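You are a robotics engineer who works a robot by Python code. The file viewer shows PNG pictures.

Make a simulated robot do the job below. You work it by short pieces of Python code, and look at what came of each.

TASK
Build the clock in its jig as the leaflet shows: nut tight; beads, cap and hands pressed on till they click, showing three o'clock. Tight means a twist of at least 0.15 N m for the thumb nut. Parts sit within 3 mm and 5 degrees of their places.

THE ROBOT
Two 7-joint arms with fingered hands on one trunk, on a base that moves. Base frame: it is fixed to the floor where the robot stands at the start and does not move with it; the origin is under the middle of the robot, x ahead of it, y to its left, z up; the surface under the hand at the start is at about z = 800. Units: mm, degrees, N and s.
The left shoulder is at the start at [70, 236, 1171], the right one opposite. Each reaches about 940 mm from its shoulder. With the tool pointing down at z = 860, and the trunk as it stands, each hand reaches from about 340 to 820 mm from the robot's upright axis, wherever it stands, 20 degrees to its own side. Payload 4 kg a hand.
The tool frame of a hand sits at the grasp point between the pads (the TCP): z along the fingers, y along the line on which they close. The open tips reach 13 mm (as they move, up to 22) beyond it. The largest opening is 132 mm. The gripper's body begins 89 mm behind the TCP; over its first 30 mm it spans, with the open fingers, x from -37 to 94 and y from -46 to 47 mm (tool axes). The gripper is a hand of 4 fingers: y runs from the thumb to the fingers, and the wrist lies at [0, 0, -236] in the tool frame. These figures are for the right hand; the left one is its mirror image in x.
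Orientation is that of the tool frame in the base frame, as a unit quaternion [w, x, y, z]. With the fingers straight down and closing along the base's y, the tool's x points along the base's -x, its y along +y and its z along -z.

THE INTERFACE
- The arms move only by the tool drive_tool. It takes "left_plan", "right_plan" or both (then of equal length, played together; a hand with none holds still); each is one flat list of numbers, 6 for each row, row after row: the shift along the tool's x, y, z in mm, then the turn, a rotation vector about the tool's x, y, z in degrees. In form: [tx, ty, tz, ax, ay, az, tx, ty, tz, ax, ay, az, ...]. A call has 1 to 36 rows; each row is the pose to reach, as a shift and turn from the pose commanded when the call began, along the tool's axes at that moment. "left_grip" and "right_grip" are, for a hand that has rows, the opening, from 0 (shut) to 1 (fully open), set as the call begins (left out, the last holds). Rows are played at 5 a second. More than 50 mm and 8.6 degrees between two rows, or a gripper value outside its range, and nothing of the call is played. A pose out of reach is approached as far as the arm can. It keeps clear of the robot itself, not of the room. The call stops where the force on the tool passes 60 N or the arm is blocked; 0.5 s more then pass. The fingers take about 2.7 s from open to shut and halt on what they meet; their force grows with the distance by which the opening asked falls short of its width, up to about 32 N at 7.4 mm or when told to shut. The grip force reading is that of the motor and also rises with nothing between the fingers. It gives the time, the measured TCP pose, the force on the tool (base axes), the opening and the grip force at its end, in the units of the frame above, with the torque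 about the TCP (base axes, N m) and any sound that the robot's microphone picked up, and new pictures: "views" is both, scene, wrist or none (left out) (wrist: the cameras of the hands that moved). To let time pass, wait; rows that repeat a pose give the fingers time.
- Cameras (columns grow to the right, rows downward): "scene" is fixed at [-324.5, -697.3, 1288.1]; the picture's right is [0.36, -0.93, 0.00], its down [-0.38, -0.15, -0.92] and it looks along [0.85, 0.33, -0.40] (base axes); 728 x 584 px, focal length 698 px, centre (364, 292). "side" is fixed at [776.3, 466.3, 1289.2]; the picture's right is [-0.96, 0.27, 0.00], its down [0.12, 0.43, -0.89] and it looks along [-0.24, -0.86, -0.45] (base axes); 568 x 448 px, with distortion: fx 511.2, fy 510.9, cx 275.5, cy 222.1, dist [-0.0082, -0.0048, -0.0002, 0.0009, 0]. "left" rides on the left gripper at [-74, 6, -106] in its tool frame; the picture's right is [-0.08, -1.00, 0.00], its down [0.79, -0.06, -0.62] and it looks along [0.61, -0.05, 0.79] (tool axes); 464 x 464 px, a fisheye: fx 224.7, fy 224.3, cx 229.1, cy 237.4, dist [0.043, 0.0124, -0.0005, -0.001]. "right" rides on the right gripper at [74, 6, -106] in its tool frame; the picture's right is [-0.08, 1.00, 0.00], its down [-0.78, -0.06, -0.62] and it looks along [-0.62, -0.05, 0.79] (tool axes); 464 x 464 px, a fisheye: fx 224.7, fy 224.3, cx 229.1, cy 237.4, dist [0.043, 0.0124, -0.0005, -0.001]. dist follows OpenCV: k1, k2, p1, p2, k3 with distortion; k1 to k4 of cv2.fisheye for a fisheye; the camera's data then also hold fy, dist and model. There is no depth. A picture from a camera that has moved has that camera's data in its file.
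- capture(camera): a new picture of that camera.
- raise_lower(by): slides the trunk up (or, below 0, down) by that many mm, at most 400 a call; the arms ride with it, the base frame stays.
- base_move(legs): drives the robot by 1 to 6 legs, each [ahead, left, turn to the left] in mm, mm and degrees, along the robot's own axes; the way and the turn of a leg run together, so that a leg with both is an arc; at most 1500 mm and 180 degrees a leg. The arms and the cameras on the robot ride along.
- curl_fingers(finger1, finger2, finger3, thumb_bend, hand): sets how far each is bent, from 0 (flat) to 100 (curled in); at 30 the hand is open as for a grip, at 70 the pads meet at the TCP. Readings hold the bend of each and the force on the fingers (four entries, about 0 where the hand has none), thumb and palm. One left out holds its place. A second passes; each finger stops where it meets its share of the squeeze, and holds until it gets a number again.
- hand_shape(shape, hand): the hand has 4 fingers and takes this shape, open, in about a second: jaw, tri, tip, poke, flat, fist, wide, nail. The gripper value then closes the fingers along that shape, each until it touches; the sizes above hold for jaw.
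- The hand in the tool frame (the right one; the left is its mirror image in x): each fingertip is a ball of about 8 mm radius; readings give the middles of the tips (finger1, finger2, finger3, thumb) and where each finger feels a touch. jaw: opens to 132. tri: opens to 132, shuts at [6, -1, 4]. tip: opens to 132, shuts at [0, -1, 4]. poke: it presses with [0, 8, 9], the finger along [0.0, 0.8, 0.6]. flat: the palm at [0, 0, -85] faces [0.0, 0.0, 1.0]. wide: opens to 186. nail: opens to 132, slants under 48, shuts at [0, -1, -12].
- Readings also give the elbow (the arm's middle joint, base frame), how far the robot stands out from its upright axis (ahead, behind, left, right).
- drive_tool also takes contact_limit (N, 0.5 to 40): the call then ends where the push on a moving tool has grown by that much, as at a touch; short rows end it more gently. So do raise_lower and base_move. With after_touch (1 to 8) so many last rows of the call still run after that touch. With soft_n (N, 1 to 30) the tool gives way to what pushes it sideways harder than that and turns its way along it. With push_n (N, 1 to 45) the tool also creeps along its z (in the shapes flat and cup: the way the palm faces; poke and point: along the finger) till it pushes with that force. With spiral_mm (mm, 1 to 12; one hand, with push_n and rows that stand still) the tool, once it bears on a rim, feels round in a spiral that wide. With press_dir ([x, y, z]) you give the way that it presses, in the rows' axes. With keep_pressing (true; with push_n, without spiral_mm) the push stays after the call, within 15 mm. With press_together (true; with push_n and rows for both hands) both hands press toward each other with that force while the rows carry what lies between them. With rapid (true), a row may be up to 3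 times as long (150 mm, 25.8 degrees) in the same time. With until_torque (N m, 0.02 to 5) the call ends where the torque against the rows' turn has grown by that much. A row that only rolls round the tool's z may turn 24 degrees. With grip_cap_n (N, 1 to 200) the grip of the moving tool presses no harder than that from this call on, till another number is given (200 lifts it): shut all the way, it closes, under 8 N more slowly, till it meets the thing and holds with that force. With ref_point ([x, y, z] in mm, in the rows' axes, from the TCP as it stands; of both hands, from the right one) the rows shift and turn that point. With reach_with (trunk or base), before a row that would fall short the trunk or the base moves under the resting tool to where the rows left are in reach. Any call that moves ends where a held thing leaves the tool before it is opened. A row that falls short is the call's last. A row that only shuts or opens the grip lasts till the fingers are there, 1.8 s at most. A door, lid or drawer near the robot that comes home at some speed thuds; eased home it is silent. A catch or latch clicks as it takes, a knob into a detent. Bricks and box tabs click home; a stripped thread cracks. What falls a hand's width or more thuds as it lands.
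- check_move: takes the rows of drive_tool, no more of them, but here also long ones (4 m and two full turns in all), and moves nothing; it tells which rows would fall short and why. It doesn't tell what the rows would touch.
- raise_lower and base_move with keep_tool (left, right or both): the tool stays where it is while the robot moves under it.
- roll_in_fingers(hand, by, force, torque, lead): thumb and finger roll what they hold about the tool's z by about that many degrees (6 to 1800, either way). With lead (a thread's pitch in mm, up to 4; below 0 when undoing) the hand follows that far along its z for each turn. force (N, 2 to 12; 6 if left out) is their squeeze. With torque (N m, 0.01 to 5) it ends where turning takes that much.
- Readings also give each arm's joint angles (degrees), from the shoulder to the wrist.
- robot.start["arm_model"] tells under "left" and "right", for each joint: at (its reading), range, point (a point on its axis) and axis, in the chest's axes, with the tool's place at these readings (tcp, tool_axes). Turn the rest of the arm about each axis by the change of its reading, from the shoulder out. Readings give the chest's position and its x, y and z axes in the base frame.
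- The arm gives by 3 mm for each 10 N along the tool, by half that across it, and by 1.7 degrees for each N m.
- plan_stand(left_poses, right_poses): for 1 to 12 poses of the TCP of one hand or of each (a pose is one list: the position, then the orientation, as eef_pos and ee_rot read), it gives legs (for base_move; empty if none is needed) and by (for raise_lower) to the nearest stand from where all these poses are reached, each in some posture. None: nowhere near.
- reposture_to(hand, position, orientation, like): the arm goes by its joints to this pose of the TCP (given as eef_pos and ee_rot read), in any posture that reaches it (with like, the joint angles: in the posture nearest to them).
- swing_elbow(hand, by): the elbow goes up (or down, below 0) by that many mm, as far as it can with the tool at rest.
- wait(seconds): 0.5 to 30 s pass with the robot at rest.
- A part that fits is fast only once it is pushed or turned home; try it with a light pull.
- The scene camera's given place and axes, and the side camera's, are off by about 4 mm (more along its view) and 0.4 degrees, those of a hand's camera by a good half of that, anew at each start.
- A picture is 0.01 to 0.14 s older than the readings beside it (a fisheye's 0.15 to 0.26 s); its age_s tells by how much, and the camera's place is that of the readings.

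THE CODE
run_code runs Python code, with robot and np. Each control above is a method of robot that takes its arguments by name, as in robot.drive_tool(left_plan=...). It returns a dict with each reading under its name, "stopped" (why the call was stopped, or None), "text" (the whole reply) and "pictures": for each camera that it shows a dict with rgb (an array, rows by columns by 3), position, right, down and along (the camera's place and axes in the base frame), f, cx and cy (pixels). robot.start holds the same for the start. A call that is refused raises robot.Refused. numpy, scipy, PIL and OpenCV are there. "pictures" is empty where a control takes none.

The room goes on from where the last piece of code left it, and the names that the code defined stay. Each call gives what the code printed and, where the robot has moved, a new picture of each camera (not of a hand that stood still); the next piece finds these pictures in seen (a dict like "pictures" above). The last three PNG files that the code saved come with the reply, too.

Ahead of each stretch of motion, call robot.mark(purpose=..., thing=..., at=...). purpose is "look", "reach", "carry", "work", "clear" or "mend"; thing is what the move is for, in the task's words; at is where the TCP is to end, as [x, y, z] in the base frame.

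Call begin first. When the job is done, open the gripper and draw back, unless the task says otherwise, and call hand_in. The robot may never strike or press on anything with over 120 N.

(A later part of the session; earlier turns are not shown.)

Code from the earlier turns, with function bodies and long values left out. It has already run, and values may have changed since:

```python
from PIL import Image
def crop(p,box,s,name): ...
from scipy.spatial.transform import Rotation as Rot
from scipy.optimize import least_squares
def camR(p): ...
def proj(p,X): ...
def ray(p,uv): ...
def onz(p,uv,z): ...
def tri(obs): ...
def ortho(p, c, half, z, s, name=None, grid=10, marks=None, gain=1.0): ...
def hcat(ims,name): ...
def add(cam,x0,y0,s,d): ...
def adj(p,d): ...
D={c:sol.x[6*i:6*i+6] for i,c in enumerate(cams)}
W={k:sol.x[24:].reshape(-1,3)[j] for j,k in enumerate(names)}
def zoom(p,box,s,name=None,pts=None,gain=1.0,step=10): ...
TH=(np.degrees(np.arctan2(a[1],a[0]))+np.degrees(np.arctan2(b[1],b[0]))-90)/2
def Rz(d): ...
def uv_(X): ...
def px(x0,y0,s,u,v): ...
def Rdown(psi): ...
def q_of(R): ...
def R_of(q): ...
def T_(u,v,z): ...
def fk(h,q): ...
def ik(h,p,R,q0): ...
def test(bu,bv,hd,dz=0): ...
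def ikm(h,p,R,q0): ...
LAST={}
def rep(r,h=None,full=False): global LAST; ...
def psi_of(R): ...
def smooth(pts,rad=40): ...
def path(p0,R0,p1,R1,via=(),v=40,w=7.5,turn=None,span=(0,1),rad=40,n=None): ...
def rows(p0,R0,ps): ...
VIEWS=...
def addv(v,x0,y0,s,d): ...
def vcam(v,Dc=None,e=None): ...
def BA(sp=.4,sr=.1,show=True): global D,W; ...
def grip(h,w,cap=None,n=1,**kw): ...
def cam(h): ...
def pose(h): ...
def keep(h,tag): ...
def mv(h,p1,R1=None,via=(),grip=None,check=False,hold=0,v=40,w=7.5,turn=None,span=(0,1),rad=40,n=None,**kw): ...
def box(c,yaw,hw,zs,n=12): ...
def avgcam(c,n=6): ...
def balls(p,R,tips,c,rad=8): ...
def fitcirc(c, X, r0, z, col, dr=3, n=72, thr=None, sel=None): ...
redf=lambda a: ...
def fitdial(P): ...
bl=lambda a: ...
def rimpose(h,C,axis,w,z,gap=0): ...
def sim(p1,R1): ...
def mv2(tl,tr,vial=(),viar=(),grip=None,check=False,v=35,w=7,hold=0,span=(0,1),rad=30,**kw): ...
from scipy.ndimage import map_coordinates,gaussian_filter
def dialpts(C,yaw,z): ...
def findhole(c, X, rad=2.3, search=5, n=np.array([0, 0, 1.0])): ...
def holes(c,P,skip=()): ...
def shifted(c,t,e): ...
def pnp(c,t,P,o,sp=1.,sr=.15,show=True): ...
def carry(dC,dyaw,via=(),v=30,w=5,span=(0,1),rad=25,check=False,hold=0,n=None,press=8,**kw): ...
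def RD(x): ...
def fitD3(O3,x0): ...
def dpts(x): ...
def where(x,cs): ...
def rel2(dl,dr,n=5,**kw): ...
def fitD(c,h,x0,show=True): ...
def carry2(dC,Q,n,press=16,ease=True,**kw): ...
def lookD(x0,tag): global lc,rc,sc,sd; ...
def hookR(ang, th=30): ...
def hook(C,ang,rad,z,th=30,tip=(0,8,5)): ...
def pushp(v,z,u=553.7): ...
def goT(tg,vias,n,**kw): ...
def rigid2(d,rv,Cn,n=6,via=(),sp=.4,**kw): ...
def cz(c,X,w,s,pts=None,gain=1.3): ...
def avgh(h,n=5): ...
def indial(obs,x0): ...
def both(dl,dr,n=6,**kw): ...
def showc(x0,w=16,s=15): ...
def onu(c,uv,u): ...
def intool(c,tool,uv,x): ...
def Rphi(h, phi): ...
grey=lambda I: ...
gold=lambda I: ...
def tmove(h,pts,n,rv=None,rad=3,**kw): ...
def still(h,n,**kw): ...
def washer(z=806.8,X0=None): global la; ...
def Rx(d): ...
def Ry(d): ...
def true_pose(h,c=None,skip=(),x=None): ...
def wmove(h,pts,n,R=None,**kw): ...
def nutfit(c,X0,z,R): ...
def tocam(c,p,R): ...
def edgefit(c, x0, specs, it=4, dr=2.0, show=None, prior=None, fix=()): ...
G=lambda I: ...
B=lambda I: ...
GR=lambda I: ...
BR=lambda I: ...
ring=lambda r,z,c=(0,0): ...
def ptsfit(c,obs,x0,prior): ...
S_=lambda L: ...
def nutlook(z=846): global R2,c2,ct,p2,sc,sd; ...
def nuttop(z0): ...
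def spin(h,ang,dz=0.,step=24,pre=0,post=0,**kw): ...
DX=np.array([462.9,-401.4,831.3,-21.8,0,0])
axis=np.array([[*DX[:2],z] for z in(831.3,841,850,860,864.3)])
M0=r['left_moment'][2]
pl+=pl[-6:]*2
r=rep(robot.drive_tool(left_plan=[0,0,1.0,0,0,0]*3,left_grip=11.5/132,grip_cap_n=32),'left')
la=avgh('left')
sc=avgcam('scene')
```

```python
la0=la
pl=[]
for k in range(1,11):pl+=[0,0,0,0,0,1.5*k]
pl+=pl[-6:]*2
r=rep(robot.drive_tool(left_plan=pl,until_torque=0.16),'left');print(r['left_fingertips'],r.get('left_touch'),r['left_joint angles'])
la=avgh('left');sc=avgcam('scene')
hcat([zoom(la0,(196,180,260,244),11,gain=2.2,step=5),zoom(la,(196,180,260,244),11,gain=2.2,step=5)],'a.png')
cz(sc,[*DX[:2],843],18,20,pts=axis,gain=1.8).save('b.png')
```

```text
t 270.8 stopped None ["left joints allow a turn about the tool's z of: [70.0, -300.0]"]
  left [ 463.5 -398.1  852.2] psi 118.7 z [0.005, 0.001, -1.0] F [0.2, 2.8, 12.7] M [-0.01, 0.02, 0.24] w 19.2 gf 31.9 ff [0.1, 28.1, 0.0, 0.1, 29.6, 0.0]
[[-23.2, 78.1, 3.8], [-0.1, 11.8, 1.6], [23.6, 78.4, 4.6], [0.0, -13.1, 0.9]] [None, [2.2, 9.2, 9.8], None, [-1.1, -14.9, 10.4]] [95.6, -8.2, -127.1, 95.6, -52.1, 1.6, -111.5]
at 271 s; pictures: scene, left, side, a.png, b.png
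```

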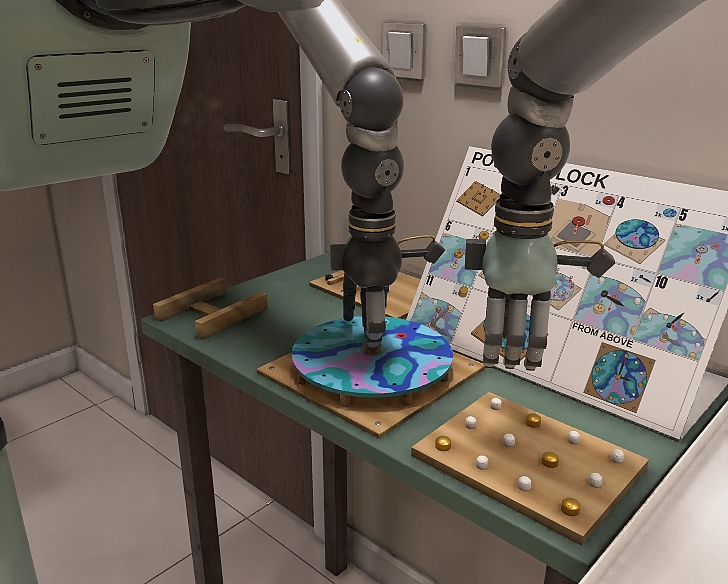

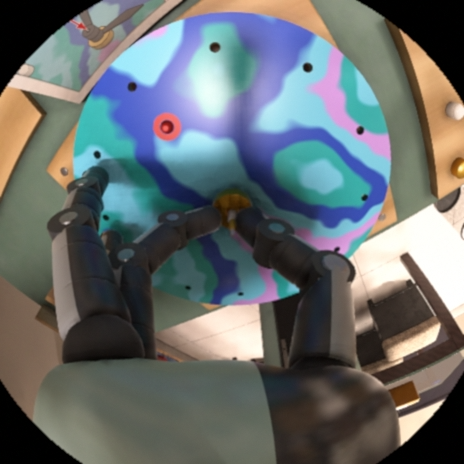

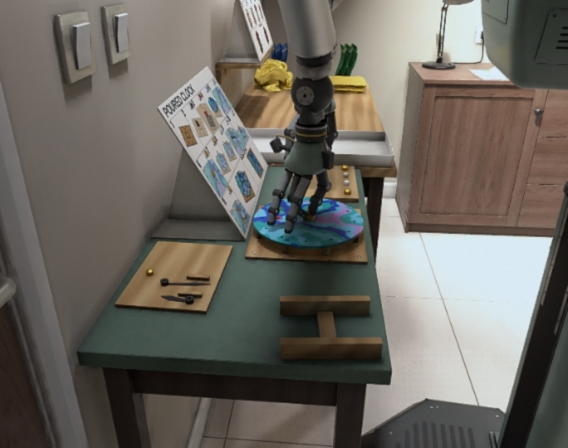

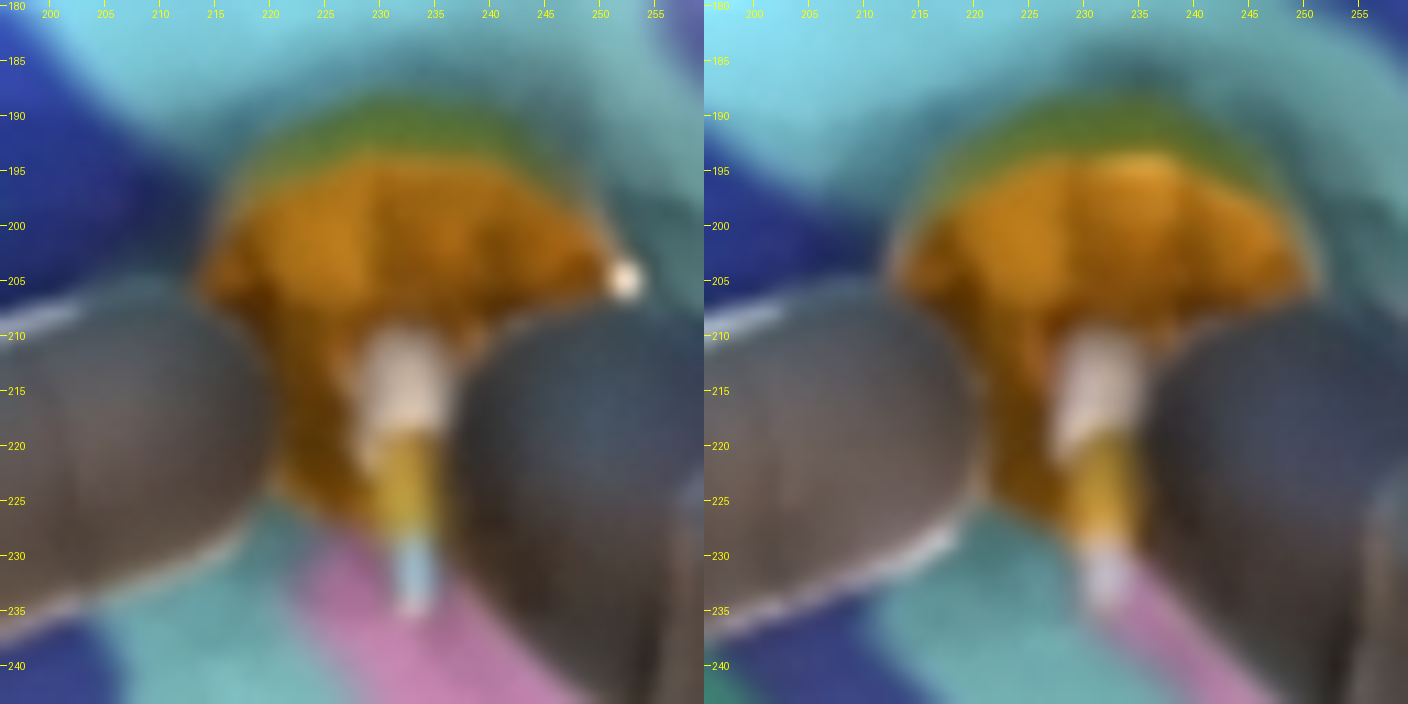

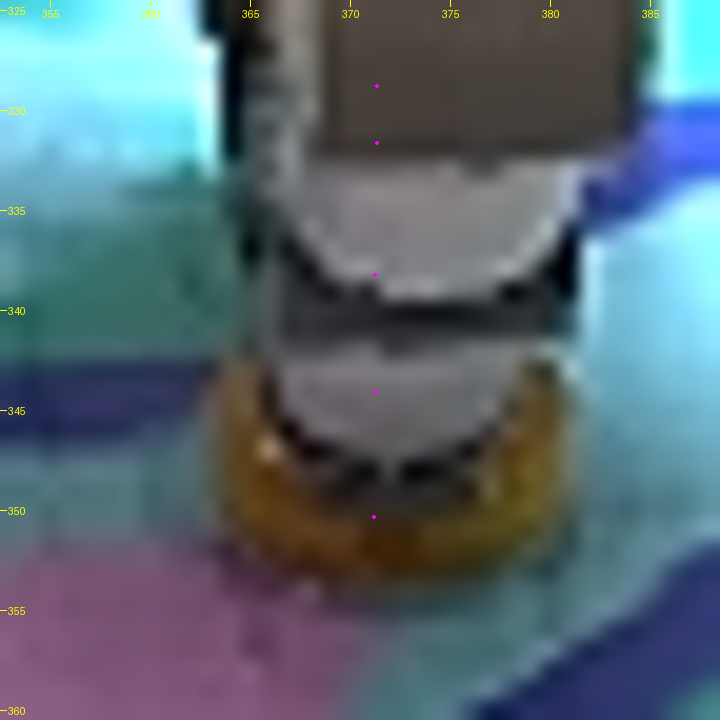

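```python
la0=la
pl=[]
for k in range(1,5):pl+=[0,0,0,0,0,1.25*k]
pl+=pl[-6:]*2
r=rep(robot.drive_tool(left_plan=pl,until_torque=0.07),'left');print(r['left_fingertips'],r.get('left_touch'),r['left_joint angles'])
la=avgh('left');sc=avgcam('scene')
hcat([zoom(la0,(196,180,260,244),11,gain=2.2,step=5),zoom(la,(196,180,260,244),11,gain=2.2,step=5)],'a.png')
```

```text
t 272.1 stopped None ["left joints allow a turn about the tool's z of: [60.0, -300.0]"]
  left [ 463.7 -398.2  852.2] psi 113.5 z [0.004, -0.005, -1.0] F [1.3, 4.2, 13.3] M [0.05, 0.0, 0.27] w 19.2 gf 32.5 ff [0.0, 28.9, 0.0, 0.0, 29.8, 0.1]
[[-23.2, 78.1, 3.8], [-0.1, 11.8, 1.6], [23.6, 78.4, 4.6], [0.0, -13.1, 0.9]] [None, [0.8, 9.2, 10.1], None, [-0.2, -13.6, 11.4]] [96.2, -8.5, -127.8, 95.9, -51.0, 1.9, -116.1]
at 272 s; pictures: scene, left, side, a.png
```

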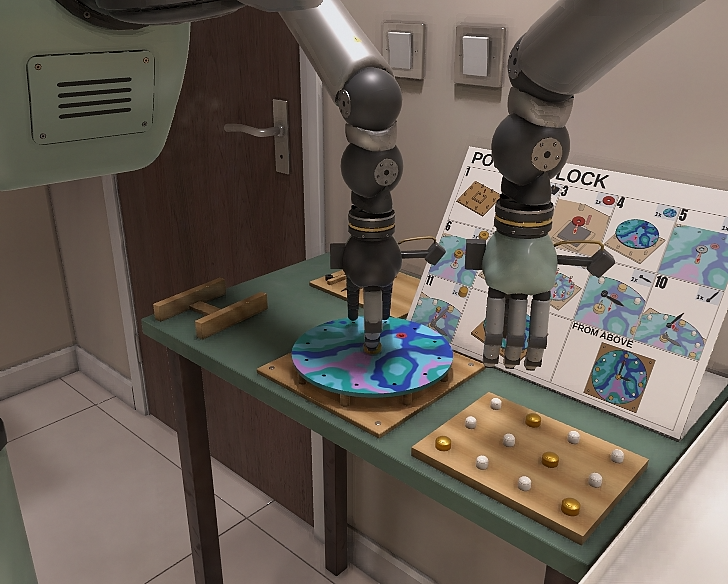

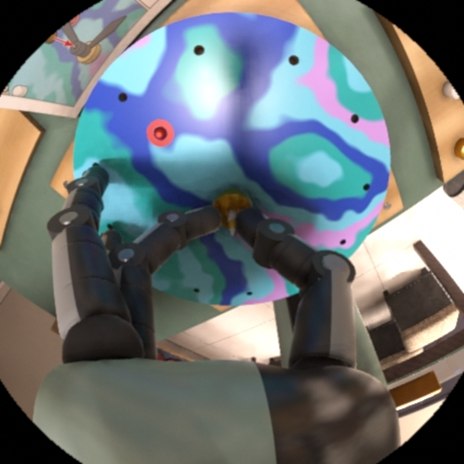

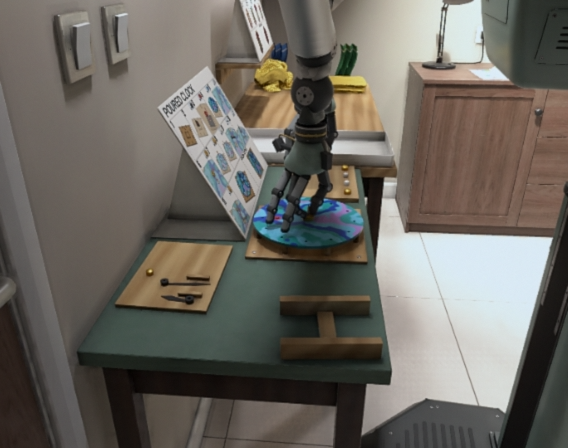

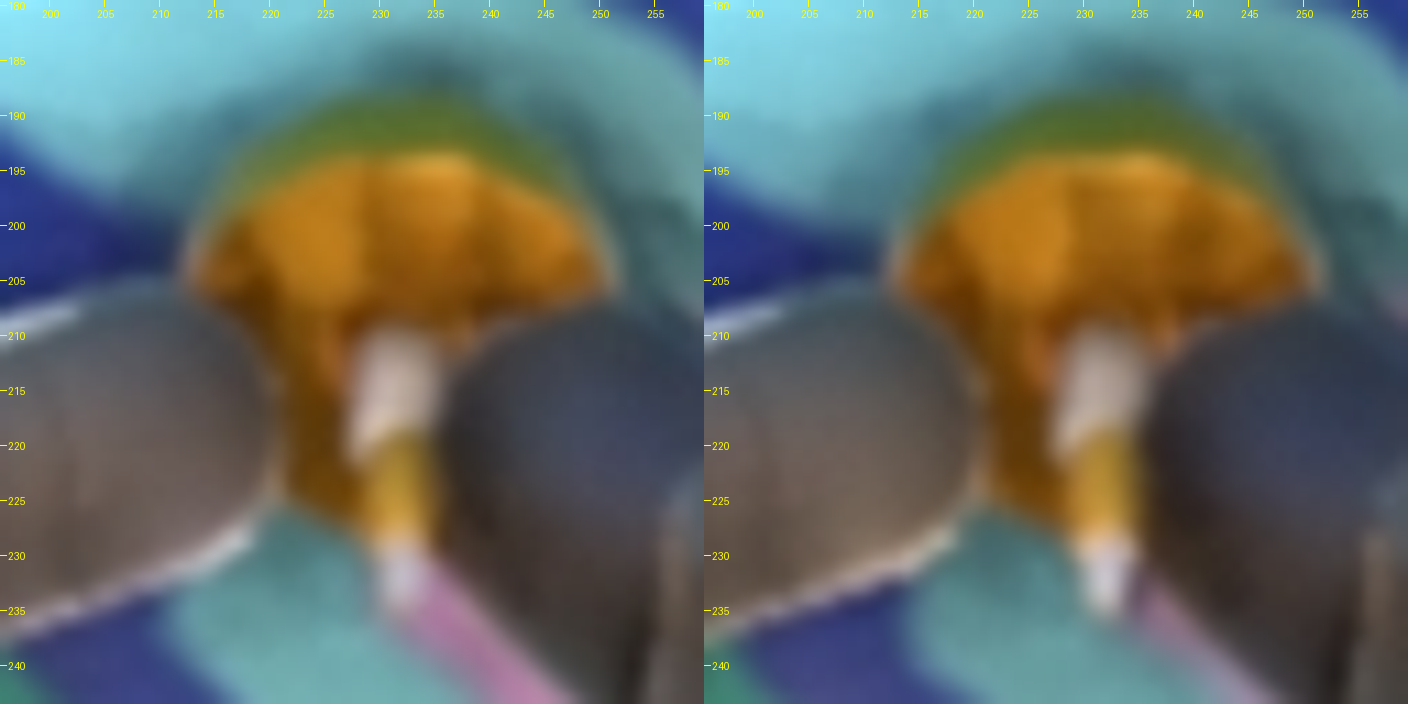

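```python
robot.mark(purpose='clear',thing='thumb nut',at=T_(735,45,895).round(1).tolist())
r=rep(robot.drive_tool(left_plan=[0,0,-3,0,0,0, 0,0,-6,0,0,0, 0,0,-10,0,0,0, 0,0,-20,0,0,0],left_grip=36/132,grip_cap_n=10),'left')
p,R=pose('left')
mv('left',T_(735,45,895),Rphi('left',175),via=[p+[0,0,40],T_(620,-100,905)],span=(.2,1),turn=130,w=8.3)
r=rep(robot.hand_shape(shape='nail',hand='right'),'right')
rc=avgh('right');lc=avgh('left');sc=avgcam('scene');sd=avgcam('side')
x=fitD(sc,'scene',DX.copy());x=fitD(sd,'side',DX.copy());x=fitD(rc,'right',DX.copy())
hcat([cz(sc,[*DX[:2],843],20,17,pts=axis,gain=1.3),cz(sd,[*DX[:2],843],18,19,pts=axis,gain=1.5)],'a.png')
zoom(sc,(400,380,728,584),4,'b.png',gain=1.1,step=20)
zoom(rc,(140,0,464,260),4,'c.png',gain=1.1,step=20)
```

```text
t 273.4 stopped None ["left joints allow a turn about the tool's z of: [70.0, -300.0]"]
  left [ 464.6 -400.7  867.5] psi 113.0 z [0.007, -0.004, -1.0] F [0.7, 0.5, -0.1] M [0.02, 0.01, 0.02] w 35.9 gf 0.0 ff [0.0, 0.0, 0.1, 0.1, 0.0, 0.0]
t 277.7 stopped None ["left joints allow a turn about the tool's z of: [150.0, -210.0]"]
  left [ 701.  -223.3  894.3] psi 243.9 z [-0.007, -0.004, -1.0] F [0.2, 0.5, -0.1] M [0.02, -0.02, 0.02] w 35.7 gf 0.1 ff [0.0, 0.0, 0.0, 0.1, 0.0, 0.1]
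   pose [ 701.87 -224.44  893.35] err [ 0.16 -1.15 -1.65] rot err [-0.16  0.32 -0.05] rows 20 q [94.9, 33.5, -119.1, 94.7, -63.2, 2.1, -28.3]
t 278.6 stopped None []
  right [ 386.9 -598.1  906.4] psi 284.0 z [0.002, -0.004, -1.0] F [0.7, 0.3, -0.1] M [0.01, -0.02, 0.0] w 127.1 gf 0.0 ff [0.0, 0.0, 0.0, 0.0, 0.1, 0.0]
  dial by scene [ 462.6  -402.36  832.09  -21.49    0.07    0.19]  12 res 0.16
  dial by side only []
  dial by right [ 463.96 -401.84  831.95  -21.67    0.25    0.23] in tool [-172.62 -122.49   73.48] yaw rel 54.37 6 res 0.12
at 279 s; pictures: scene, right, left, side, a.png, b.png, c.png
```

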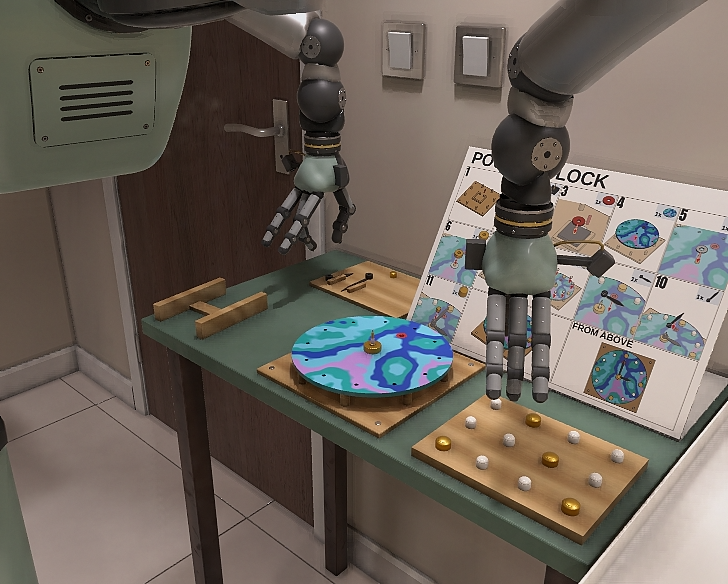

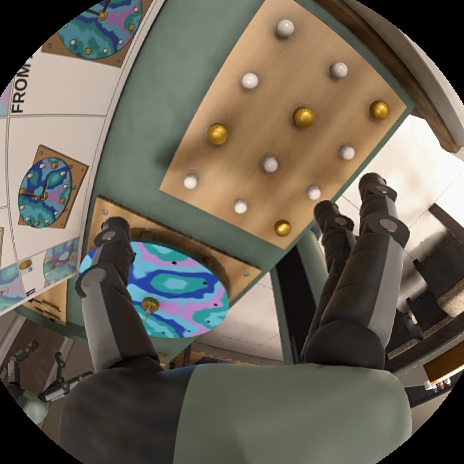

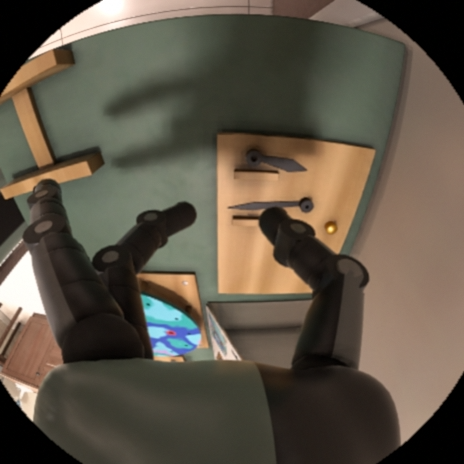

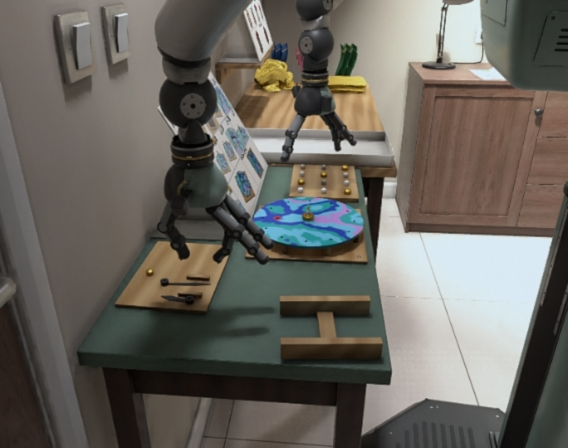

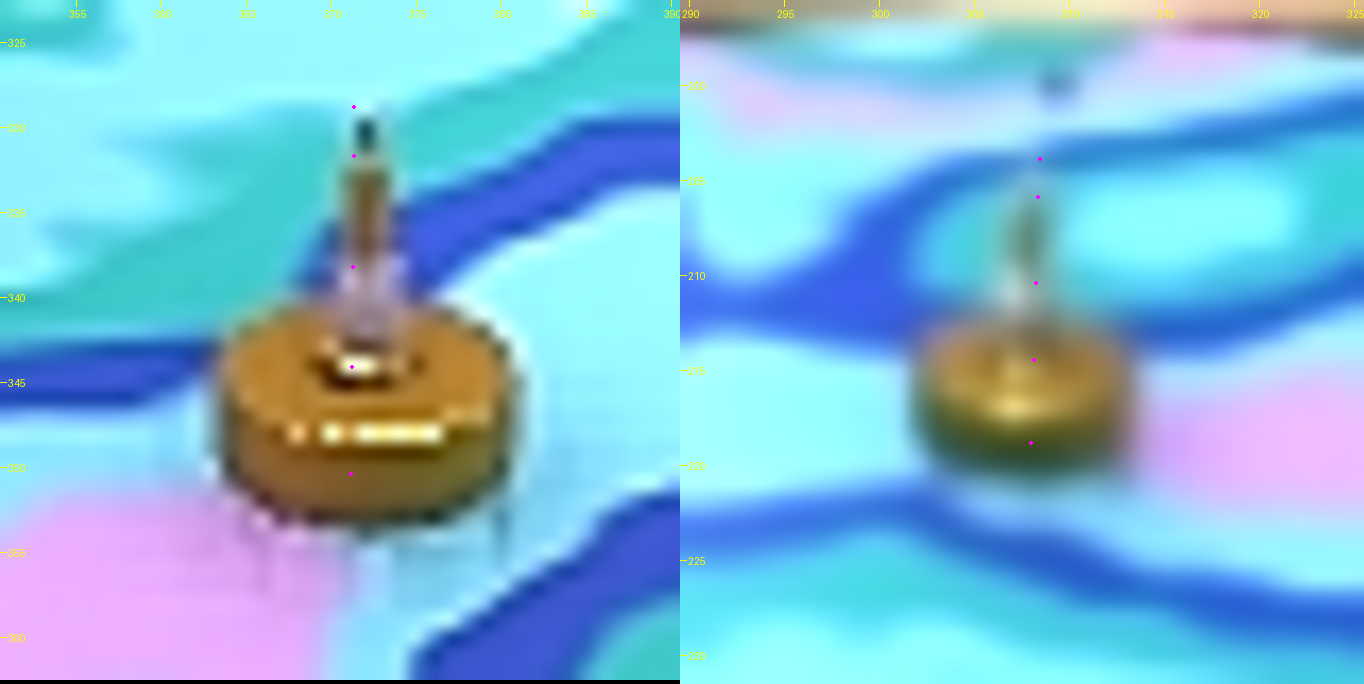

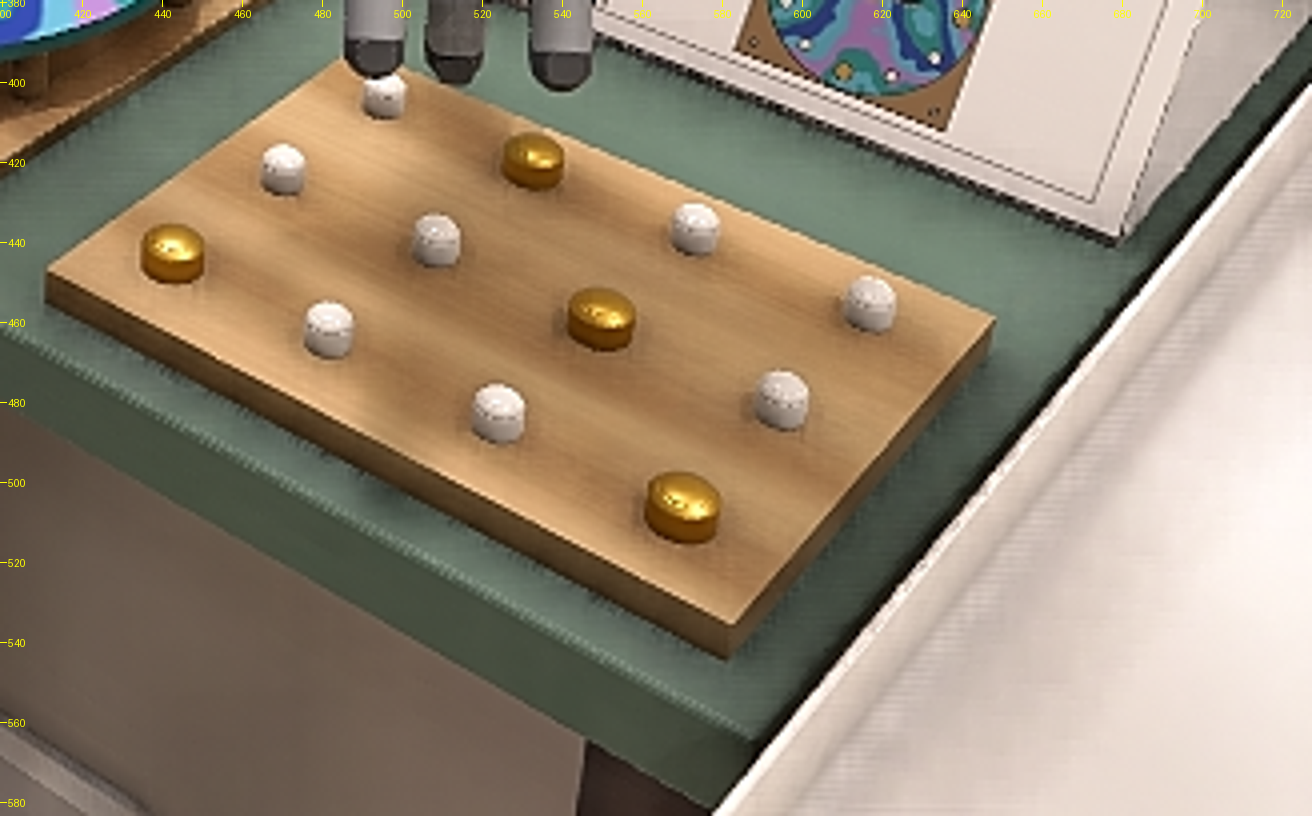

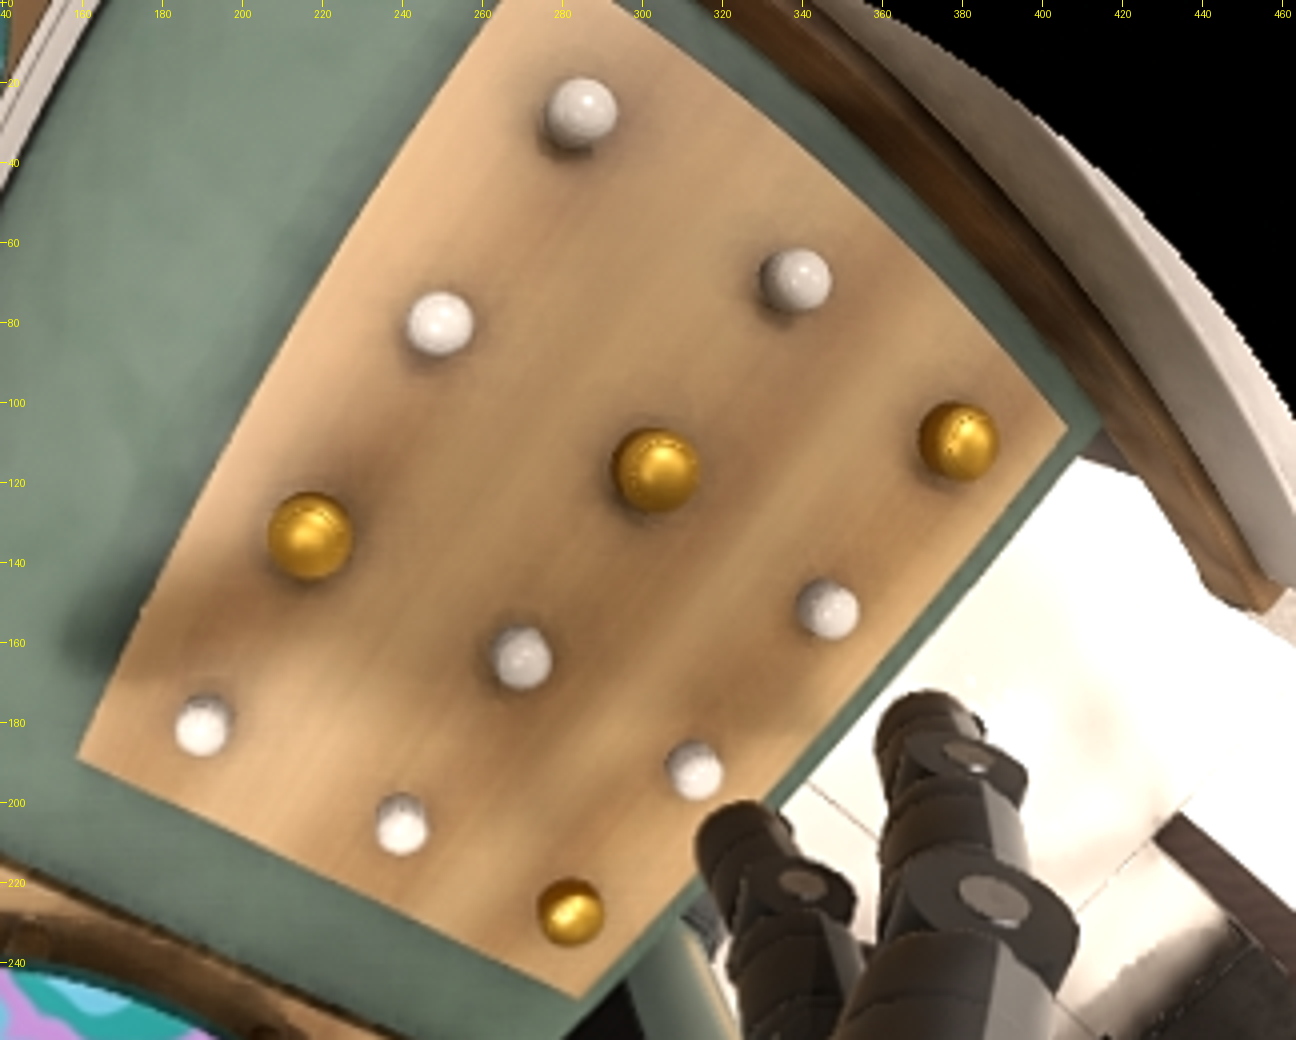

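```python
from scipy.spatial import ConvexHull
DX=np.array([463.4,-402.2,831.3,-21.55,0,0]);axis=np.array([[*DX[:2],z] for z in(831.3,841,850,860,864.3)])
GOLD=['b00','b03','b12','b21'];BK=[f'b{i}{j}' for i in range(3) for j in range(4)]
def beadpts(r,h,d):
    a=np.radians(np.arange(0,360,7.5));P=[np.c_[r*np.cos(a),r*np.sin(a),0*a]]
    for t in np.radians(np.arange(0,90,12)):P.append(np.c_[r*np.cos(t)*np.cos(a),r*np.cos(t)*np.sin(a),h+d*np.sin(t)+0*a])
    return np.concatenate(P)
def feat(c):
    I=c['rgb'].astype(float)+6;return np.stack([np.log(I[...,2]/I[...,0]),.6*np.log(I[...,1]/I[...,0]),.25*np.log(I.sum(2))],0)
NA=np.radians(np.arange(0,360,10));NN=np.c_[np.cos(NA),np.sin(NA)]
def support(c,P):
    q=proj(c,P);s=q@NN.T;i=s.argmax(0);m=s.max(0)
    w=np.exp((s-m)/.15);pt=(w.T@q)/w.sum(0)[:,None];return m,pt
def edges(c,F,P,dr,sel=None):
    m,pt=support(c,P);t=np.linspace(-dr,dr,int(dr*16)+1);o=np.full(len(NN),np.nan);g_=np.zeros(len(NN))
    for k in range(len(NN)):
        if sel is not None and not sel(NN[k],pt[k]):continue
        q=pt[k]+t[:,None]*NN[k]
        if q.min()<1 or q[:,0].max()>F.shape[2]-2 or q[:,1].max()>F.shape[1]-2:continue
        s=np.array([map_coordinates(f,[q[:,1],q[:,0]],order=1) for f in F]);g=np.linalg.norm(s[:,8:]-s[:,:-8],axis=0);g=np.convolve(g,np.ones(5)/5,'same')
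        i=g.argmax();g_[k]=g[i]
        if g[i]>.06 and 0<i<len(g)-1:
            w=np.clip(g-.6*g[i],0,None)*(np.abs(np.arange(len(g))-i)<10);o[k]=pt[k]@NN[k]+(w*t[4:-4]).sum()/w.sum()
    return o
BD={'g':np.array([9,8,3.]),'w':np.array([7,8,3.])};ZB=810.3
kind=lambda k:'g' if k in GOLD else 'w'
BP={k:np.array(W[k][:2],float) for k in BK}
cams=[rc,sc];Fs=[feat(c) for c in cams]
x=np.r_[BD['g'],BD['w'],ZB,np.concatenate([BP[k] for k in BK]),np.zeros(6),0,0]
p,R=pose('right')
def model(x,k,i):
    b=x[:3] if kind(k)=='g' else x[3:6];j=BK.index(k);return beadpts(*b)+np.r_[x[7+2*j:9+2*j],x[6]]
for it,dr in enumerate((4,2.5,2)):
    cs=[shifted(rc,p,x[31:37]),sc]
    E={(k,i):edges(cs[i],Fs[i],model(x,k,i),dr) for k in BK for i in(0,1) if not(k=='b20' and i==1)}
    def f(x):
        cs=[shifted(rc,p,x[31:37]),sc];e=[]
        for (k,i),o in E.items():
            m,_=support(cs[i],model(x,k,i));ok=~np.isnan(o);e.append((m+x[37+i]-o)[ok]/.25)
        return np.r_[np.concatenate(e),x[31:34]/1.,x[34:37]/.15,x[37:]/.15,(x[6]-810.3)/.5]
    s=least_squares(f,x,loss='soft_l1');x=s.x;print(x[:7],x[31:],np.median(np.abs(s.fun))*.25)
BD={'g':x[:3].copy(),'w':x[3:6].copy()};ZB=x[6];BP={k:x[7+2*j:9+2*j].copy() for j,k in enumerate(BK)}
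for k in BK:print(k,BP[k],uv_(np.r_[BP[k],0]))
cs=[shifted(rc,p,x[31:37]),sc]
def outline(c,P):
    m,pt=support(c,P);return np.array([c['position']+100*ray(c,u) for u in pt])
hcat([cz(cs[i],np.r_[BP[k],815],14,12,pts=outline(cs[i],model(x,k,i)),gain=1.1) for i,k in((0,'b00'),(0,'b10'),(1,'b00'),(1,'b02'))],'a.png')
# neighbour tray's rim, taken as parallel to u
def rimline(a,b):
    A=[];B=[]
    for c,uv in(a,b):
        d=uv_(ray(c,uv));o=uv_(c['position']);n=np.array([d[2],-d[1]]);A.append(n);B.append(n@o[1:])
    return np.linalg.solve(A,B)
print(rimline((sc,(650,497)),(rc,(420,62))),rimline((sc,(650,497)),(rc,(385,26))))
```

```text
[  9.15   4.85   6.09   6.36   7.36   3.56 810.75] [ 1.34 -0.69 -0.3  -0.14 -0.32  0.07 -0.26 -0.16] 0.17626832538809367
[  9.16   4.97   5.94   6.48   7.16   3.87 810.71] [ 1.25 -0.67 -0.2  -0.13 -0.41  0.06 -0.28 -0.18] 0.16903621870150687
[  9.16   4.91   5.92   6.48   7.06   3.91 810.72] [ 1.34 -0.72 -0.2  -0.1  -0.39  0.05 -0.26 -0.15] 0.16730238793951457
b00 [ 317.87 -544.04] [ 492.78 -392.66    0.  ]
b01 [ 299.44 -592.92] [ 493.24 -444.89    0.  ]
b02 [ 281.13 -641.73] [ 493.78 -497.03    0.  ]
b03 [ 262.87 -690.38] [ 494.31 -548.98    0.  ]
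b10 [ 369.25 -563.19] [ 547.61 -391.97    0.  ]
b11 [ 350.89 -612.22] [ 548.19 -444.33    0.  ]
b12 [ 332.6  -660.94] [ 548.71 -496.37    0.  ]
b13 [ 314.03 -709.88] [ 549.06 -548.71    0.  ]
b20 [ 421.24 -582.46] [ 603.05 -391.18    0.  ]
b21 [ 402.6  -631.71] [ 603.45 -443.84    0.  ]
b22 [ 384.02 -680.51] [ 603.73 -496.06    0.  ]
b23 [ 365.59 -729.28] [ 604.14 -548.2     0.  ]
[-606.72  827.67] [-605.12  823.17]
at 279 s; pictures: a.png
```

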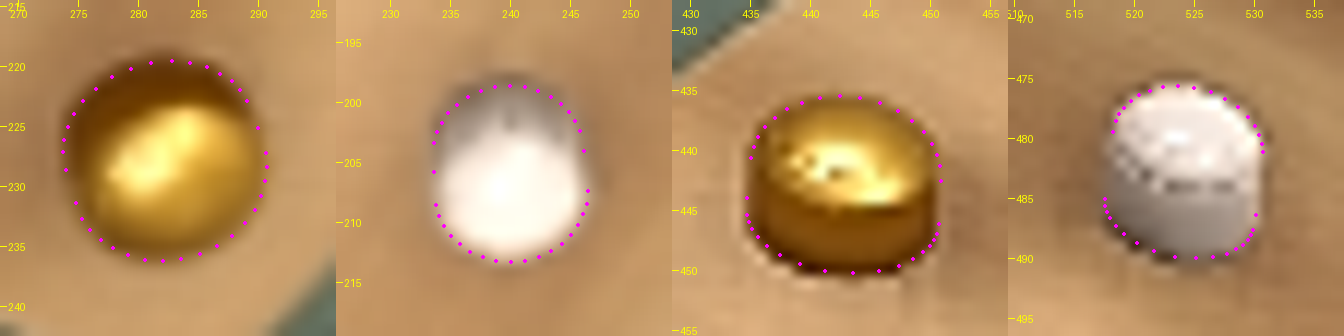

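```python
def chain(pts,step=6):
    o=[]
    for (a,ra),(b,rb) in zip(pts,pts[1:]):
        a=np.array(a,float);b=np.array(b,float);n=max(2,int(np.linalg.norm(b-a)/step)+1)
        o+=[np.r_[a+(b-a)*t,ra+(rb-ra)*t] for t in np.linspace(0,1,n)]
    return np.array(o)
def handballs(w,h='right',droop=False):
    s=1 if h=='right' else -1
    th=chain([((0,-w/2-10.4,-12),10.5),((0,-w/2-32,-17.5),10.5),((0,-62,-47),11),((0,-35,-100),12)])
    f2=chain([((0,w/2+7,-11),9.5),((0,w/2+26.5,-19.5),9.5),((0,58,-45),10),((0,35,-95),10)])
    sp=[]
    for x in(-23,23):
        sp.append(chain([((x,102,-12),9),((x,90,-30),9.5),((x,72,-55),10),((x,38,-95),10)]))
        if droop:sp.append(chain([((x,102,-12),9),((x,90,-2),9),((x,78,4.3),9),((x,74,-18),9.5),((x,62,-50),10)]))
    body=np.array([[s*76,6,-110,20],[s*55,6,-115,12],[-s*46,0,-108,16],[-s*46,0,-128,16],[0,0,-125,50],[0,0,-180,40],[0,0,-236,45],[0,0,-291,45]])
    return dict(pinch=np.r_[th,f2],spare=np.concatenate(sp),body=body)
def sd_cyl(P,c,r,z0,z1):
    a=np.hypot(P[:,0]-c[0],P[:,1]-c[1])-r;b=np.maximum(z0-P[:,2],P[:,2]-z1)
    return np.minimum(np.maximum(a,b),0)+np.hypot(np.maximum(a,0),np.maximum(b,0))
def sd_box(Q,lo,hi):
    d=np.maximum(np.array(lo)-Q,Q-np.array(hi));return np.minimum(d.max(1),0)+np.linalg.norm(np.maximum(d,0),axis=1)
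HP=lambda n:dpts(DX)['h%d'%n]
ONB=set(BK);OND={}
def world(P,onb,ond,flat=True):
    Q=P@Rz(TH);o={}
    if flat:
        o['table']=sd_box(Q,(451,-598,700),(893,175,800.5));o['board']=sd_box(Q,(467,-575,800),(628,-366,810.5));o['jig']=sd_box(Q,(465,-320,800),(690,-94,806));o['tray']=sd_box(Q,(719,-133,800),(877,77,805.7))
        o['dial']=sd_cyl(P,DX,110,806,831.3)
    o['next']=sd_box(Q,(380,-900,700),(900,-604,830));o['wall']=900-Q[:,0]
    c,s_=np.cos(np.radians(60)),np.sin(np.radians(60));L=np.c_[(Q[:,0]-699)*c+(Q[:,2]-800)*s_,Q[:,1],(Q[:,0]-699)*s_-(Q[:,2]-800)*c]
    o['leaflet']=sd_box(L,(0,-587,0),(304,-162,4));o['nut']=sd_cyl(P,DX,12.7,831,841);o['shaft']=sd_cyl(P,DX,3,831,864.5)
    for k in onb:o[k]=sd_cyl(P,BP[k],BD[kind(k)][0],810,820.5)
    for n,kd in ond.items():o['h%d'%n]=sd_cyl(P,HP(n),BD[kd][0],831,841.3)
    return o
def clear(p,R,w,onb,ond,h='right',droop=False,parts=('pinch','spare','body')):
    H=handballs(w,h,droop);best=(99,'')
    for part in parts:
        B=H[part];P=p+B[:,:3]@R.T
        for k,d in world(P,onb,ond,flat=(part!='pinch')).items():
            m=(d-B[:,3]).min()
            if m<best[0]:best=(round(float(m),1),part+':'+k)
    return best
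PC=np.array([0,-1.5,0])
def okrange(xy,z,w,onb,ond,droop,thr):
    ok=[ph for ph in range(-20,312,4) if clear(np.r_[xy[:2],z]-Rphi('r',ph)@PC,Rphi('r',ph),w,onb,ond,droop=droop)[0]>=thr]
    o=[]
    for ph in ok:
        if o and ph-o[-1][1]==4:o[-1][1]=ph
        else:o.append([ph,ph])
    return o
for k in GOLD:print(k,okrange(BP[k],813.2,30,ONB-{k},{},False,3),'droop',okrange(BP[k],813.2,18,ONB-{k},{},True,-1.5))
for n in(12,3,6,9):print(n,okrange(HP(n),833.8,28,ONB,{},True,3))
G4={12:'g',3:'g',6:'g',9:'g'}
for k in BK:
    if k not in GOLD:print(k,okrange(BP[k],813.2,25,ONB-{k}-set(GOLD),G4,False,3),'droop',okrange(BP[k],813.2,13,ONB-{k}-set(GOLD),G4,True,-1.5))
A12={n:'g' if n%3==0 else 'w' for n in range(1,13)}
for n in(1,2,4,5,7,8,10,11):print(n,okrange(HP(n),833.8,22,ONB-set(GOLD),{m:v for m,v in A12.items() if m!=n},True,3))
```

```text
b00 [[0, 4], [108, 164], [196, 248], [268, 272], [296, 300]] droop [[132, 228]]
b03 [[0, 0], [24, 32], [60, 60], [120, 164]] droop [[132, 192]]
b12 [[-20, -16], [16, 40], [60, 68], [116, 120], [140, 164], [196, 228]] droop []
b21 [[40, 72], [108, 136], [152, 156], [180, 184], [204, 212], [240, 248], [296, 308]] droop [[32, 48]]
12 [[68, 72]]
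3 [[-20, -16], [196, 232], [240, 264], [276, 296], [308, 308]]
6 [[108, 252]]
9 [[16, 164]]
b01 [[-20, -20], [-8, 8], [20, 32], [44, 72], [108, 168], [192, 276], [296, 304]] droop [[132, 228]]
b02 [[0, 0], [24, 40], [60, 68], [84, 228]] droop [[132, 228]]
b10 [[-20, 28], [132, 168], [192, 220], [240, 248], [264, 276], [296, 304]] droop []
b11 [[-20, -12], [12, 248], [296, 304]] droop []
b13 [[-8, 68], [116, 124], [140, 168]] droop []
b20 [[40, 44], [152, 188], [200, 212], [224, 248], [268, 272], [296, 308]] droop [[32, 32]]
b22 [[40, 68], [116, 124], [148, 156], [180, 180], [204, 232], [308, 308]] droop [[32, 48]]
b23 [[40, 68], [116, 124], [148, 160], [172, 188]] droop [[32, 48]]
1 [[280, 284]]
2 [[244, 308]]
4 [[188, 296]]
5 [[156, 260]]
7 [[100, 204]]
8 [[64, 172]]
10 [[8, 116]]
11 [[28, 80]]
at 279 s; pictures: none, as the robot has not moved
```

```python
def fitbeads(c,p,keys,target,show=None):
    # camera shift from all visible beads, then the target's own place
    F=feat(c);e=np.zeros(6);R=pose('right')[1]
    H=np.concatenate(list(handballs(LAST['right_grip_width']).values())[:2]);HB=p+H[:,:3]@R.T
    def free(X,c):
        d=X-c['position'];L=np.linalg.norm(d);d=d/L;v=HB-c['position'];t=v@d
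        return not np.any((np.linalg.norm(v-t[:,None]*d,axis=1)<H[:,3]+2.0)&(t<L))
    Pm={k:beadpts(*BD[kind(k)])+np.r_[BP[k],ZB] for k in keys}
    def inview(k):
        q=proj(c,np.r_[BP[k],815])[0];return np.hypot(q[0]-230,q[1]-235)<245 and 12<q[0]<452 and 12<q[1]<345
    ks=[k for k in keys if inview(k)]
    for dr in(5,3,2):
        cs=shifted(c,p,e);E={}
        for k in ks:
            L=np.linalg.norm(np.r_[BP[k],815]-cs['position'])
            E[k]=edges(cs,F,Pm[k],dr,sel=lambda n,pt:free(cs['position']+L*ray(cs,pt+n*2),cs))
        def f(e):
            cs=shifted(c,p,e);return np.r_[np.concatenate([(support(cs,Pm[k])[0]-.2-o)[~np.isnan(o)]/.4 for k,o in E.items()]),e[:3]/1.,e[3:]/.1]
        s=least_squares(f,e,loss='cauchy');e=s.x
    cs=shifted(c,p,e);o=E[target];ok=~np.isnan(o)
    s2=least_squares(lambda d:np.r_[(support(cs,Pm[target]+np.r_[d,0])[0]-.2-o)[ok]/.3,d/1.],np.zeros(2),loss='cauchy')
    p2=p+e[:3];R2=Rot.from_rotvec(np.radians(e[3:])).as_matrix()@R;X=np.r_[BP[target]+s2.x,ZB]
    print('  beads',{k:int((~np.isnan(o)).sum()) for k,o in E.items()},'shift',e,'res %.2f'%(np.median(np.abs(s.fun))*.4),'own',s2.x,'tcp z %.1f'%p2[2],'in tool',R2.T@(X-p2))
    im=cz(cs,X+[0,0,5],45,8,pts=outline(cs,Pm[target]+np.r_[s2.x,0]),gain=1.4)
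    return cs,p2,R2,X,im
def settle_ok(h):
    pass
k='b00';Rb=Rphi('r',215);tg=np.r_[BP[k],828.]-Rb@PC
robot.mark(purpose='reach',thing='gold bead',at=np.r_[tg[:2],813.2].round(1).tolist())
p,R=pose('right')
mv('right',tg,Rb,via=[np.r_[tg[:2],865]],grip=30,n=11)
rc=avgh('right',3);cs,p2,R2,X,im=fitbeads(rc,pose('right')[0],ONB,k);im.save('a.png');print(LAST['right_fingertips'])
```

```text
t 281.2 stopped None ["right joints allow a turn about the tool's z of: [240.0, -110.0]"]
  right [ 316.4 -544.1  829.2] psi 284.0 z [-0.001, -0.004, -1.0] F [0.3, -0.3, -0.5] M [0.02, -0.03, 0.0] w 31.9 gf 0.0 ff [0.0, 0.0, 0.0, 0.0, 0.0, 0.0]
   pose [ 315.77 -544.35  826.78] err [-0.64  0.05 -1.22] rot err [-0.08 -0.11  0.11] rows 11 q [85.2, 53.8, -125.4, 125.2, -57.7, -24.2, -66.0]
  beads {'b10': 36, 'b00': 36, 'b01': 36, 'b20': 36, 'b21': 36, 'b02': 36, 'b11': 36} shift [ 1.22 -1.38  1.8   0.1  -0.2   0.22] res 0.24 own [-0.2   0.01] tcp z 828.6 in tool [-1.5  -0.99 17.85]
[[23.0, 100.0, -10.3], [0.3, 23.3, -11.5], [-23.1, 99.6, -9.0], [0.5, -24.7, -11.9]]
at 281 s; pictures: scene, right, side, a.png
```

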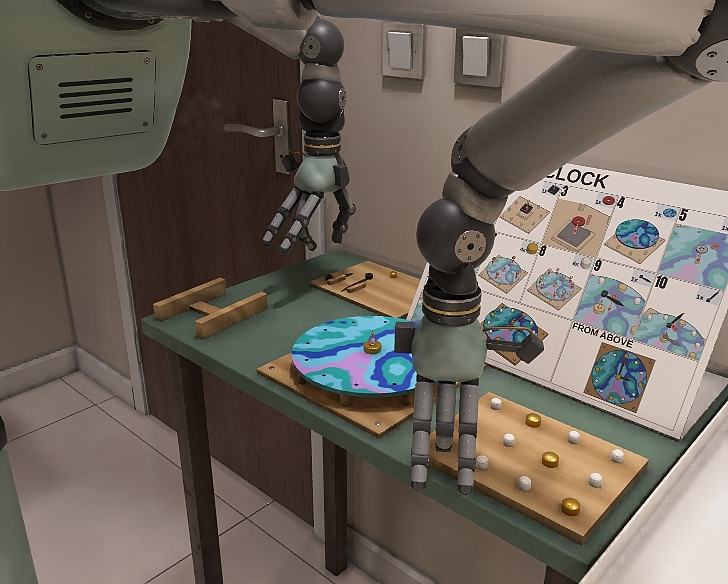

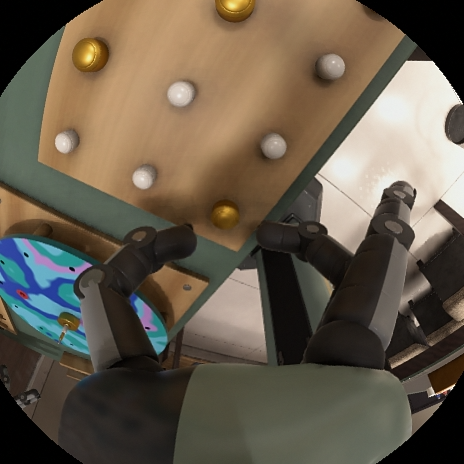

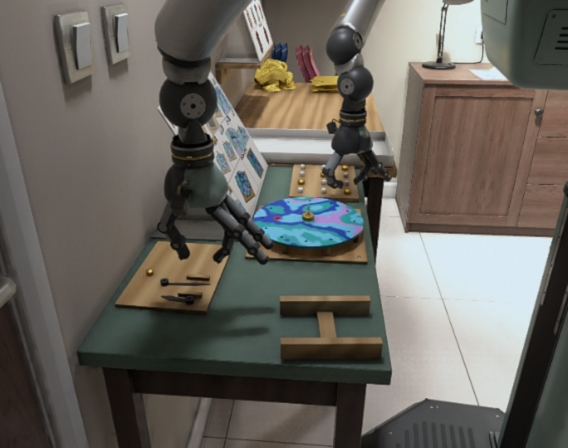

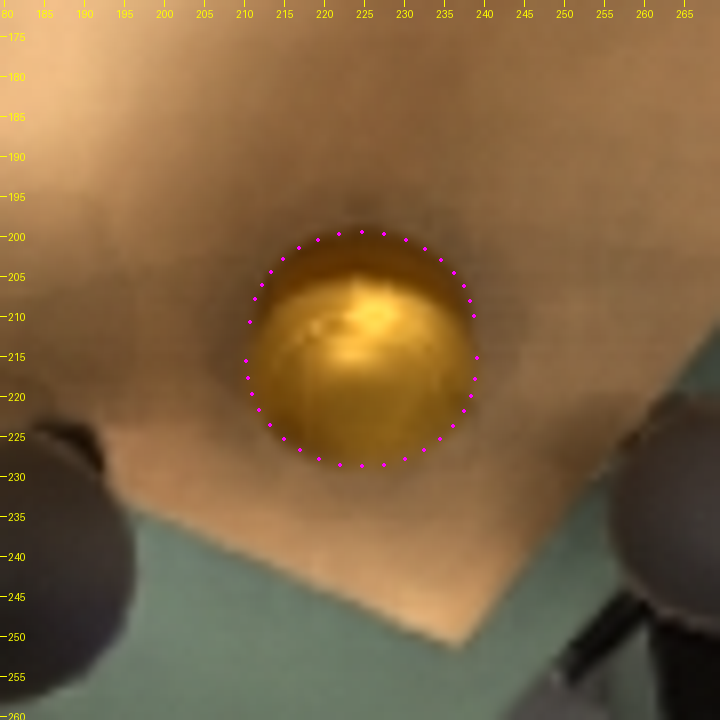

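```python
ct=tocam(cs,p2,R2);tips=np.array(LAST['right_fingertips'])
pts=np.r_[balls(np.zeros(3),np.eye(3),[tips[1]],ct,8),balls(np.zeros(3),np.eye(3),[tips[3]],ct,9.4)]
i1=zoom(ct,(150,200,300,280),8,pts=pts,gain=2,step=10)
v=VIEWS['left_st_pre'];cl_=tocam(adj(v['p'],D['left']),*v['tool']);tl_=np.array(v['r']['left_fingertips'])
pts=np.r_[balls(np.zeros(3),np.eye(3),[tl_[1]],cl_,8),balls(np.zeros(3),np.eye(3),[tl_[3]],cl_,9.4)]
i2=zoom(cl_,(150,200,300,280),8,pts=pts,gain=2,step=10)
o=Image.new('RGB',(1200,1280));o.paste(i1,(0,0));o.paste(i2,(0,640));o.save('a.png');print(tips,tl_)
```

```text
[[ 23.  100.  -10.3]
 [  0.3  23.3 -11.5]
 [-23.1  99.6  -9. ]
 [  0.5 -24.7 -11.9]] [[-23.2 101.6 -12.3]
 [  0.2  23.3 -11.1]
 [ 23.5 100.8 -11.5]
 [ -1.2 -24.8 -11.9]]
at 281 s; pictures: a.png
```

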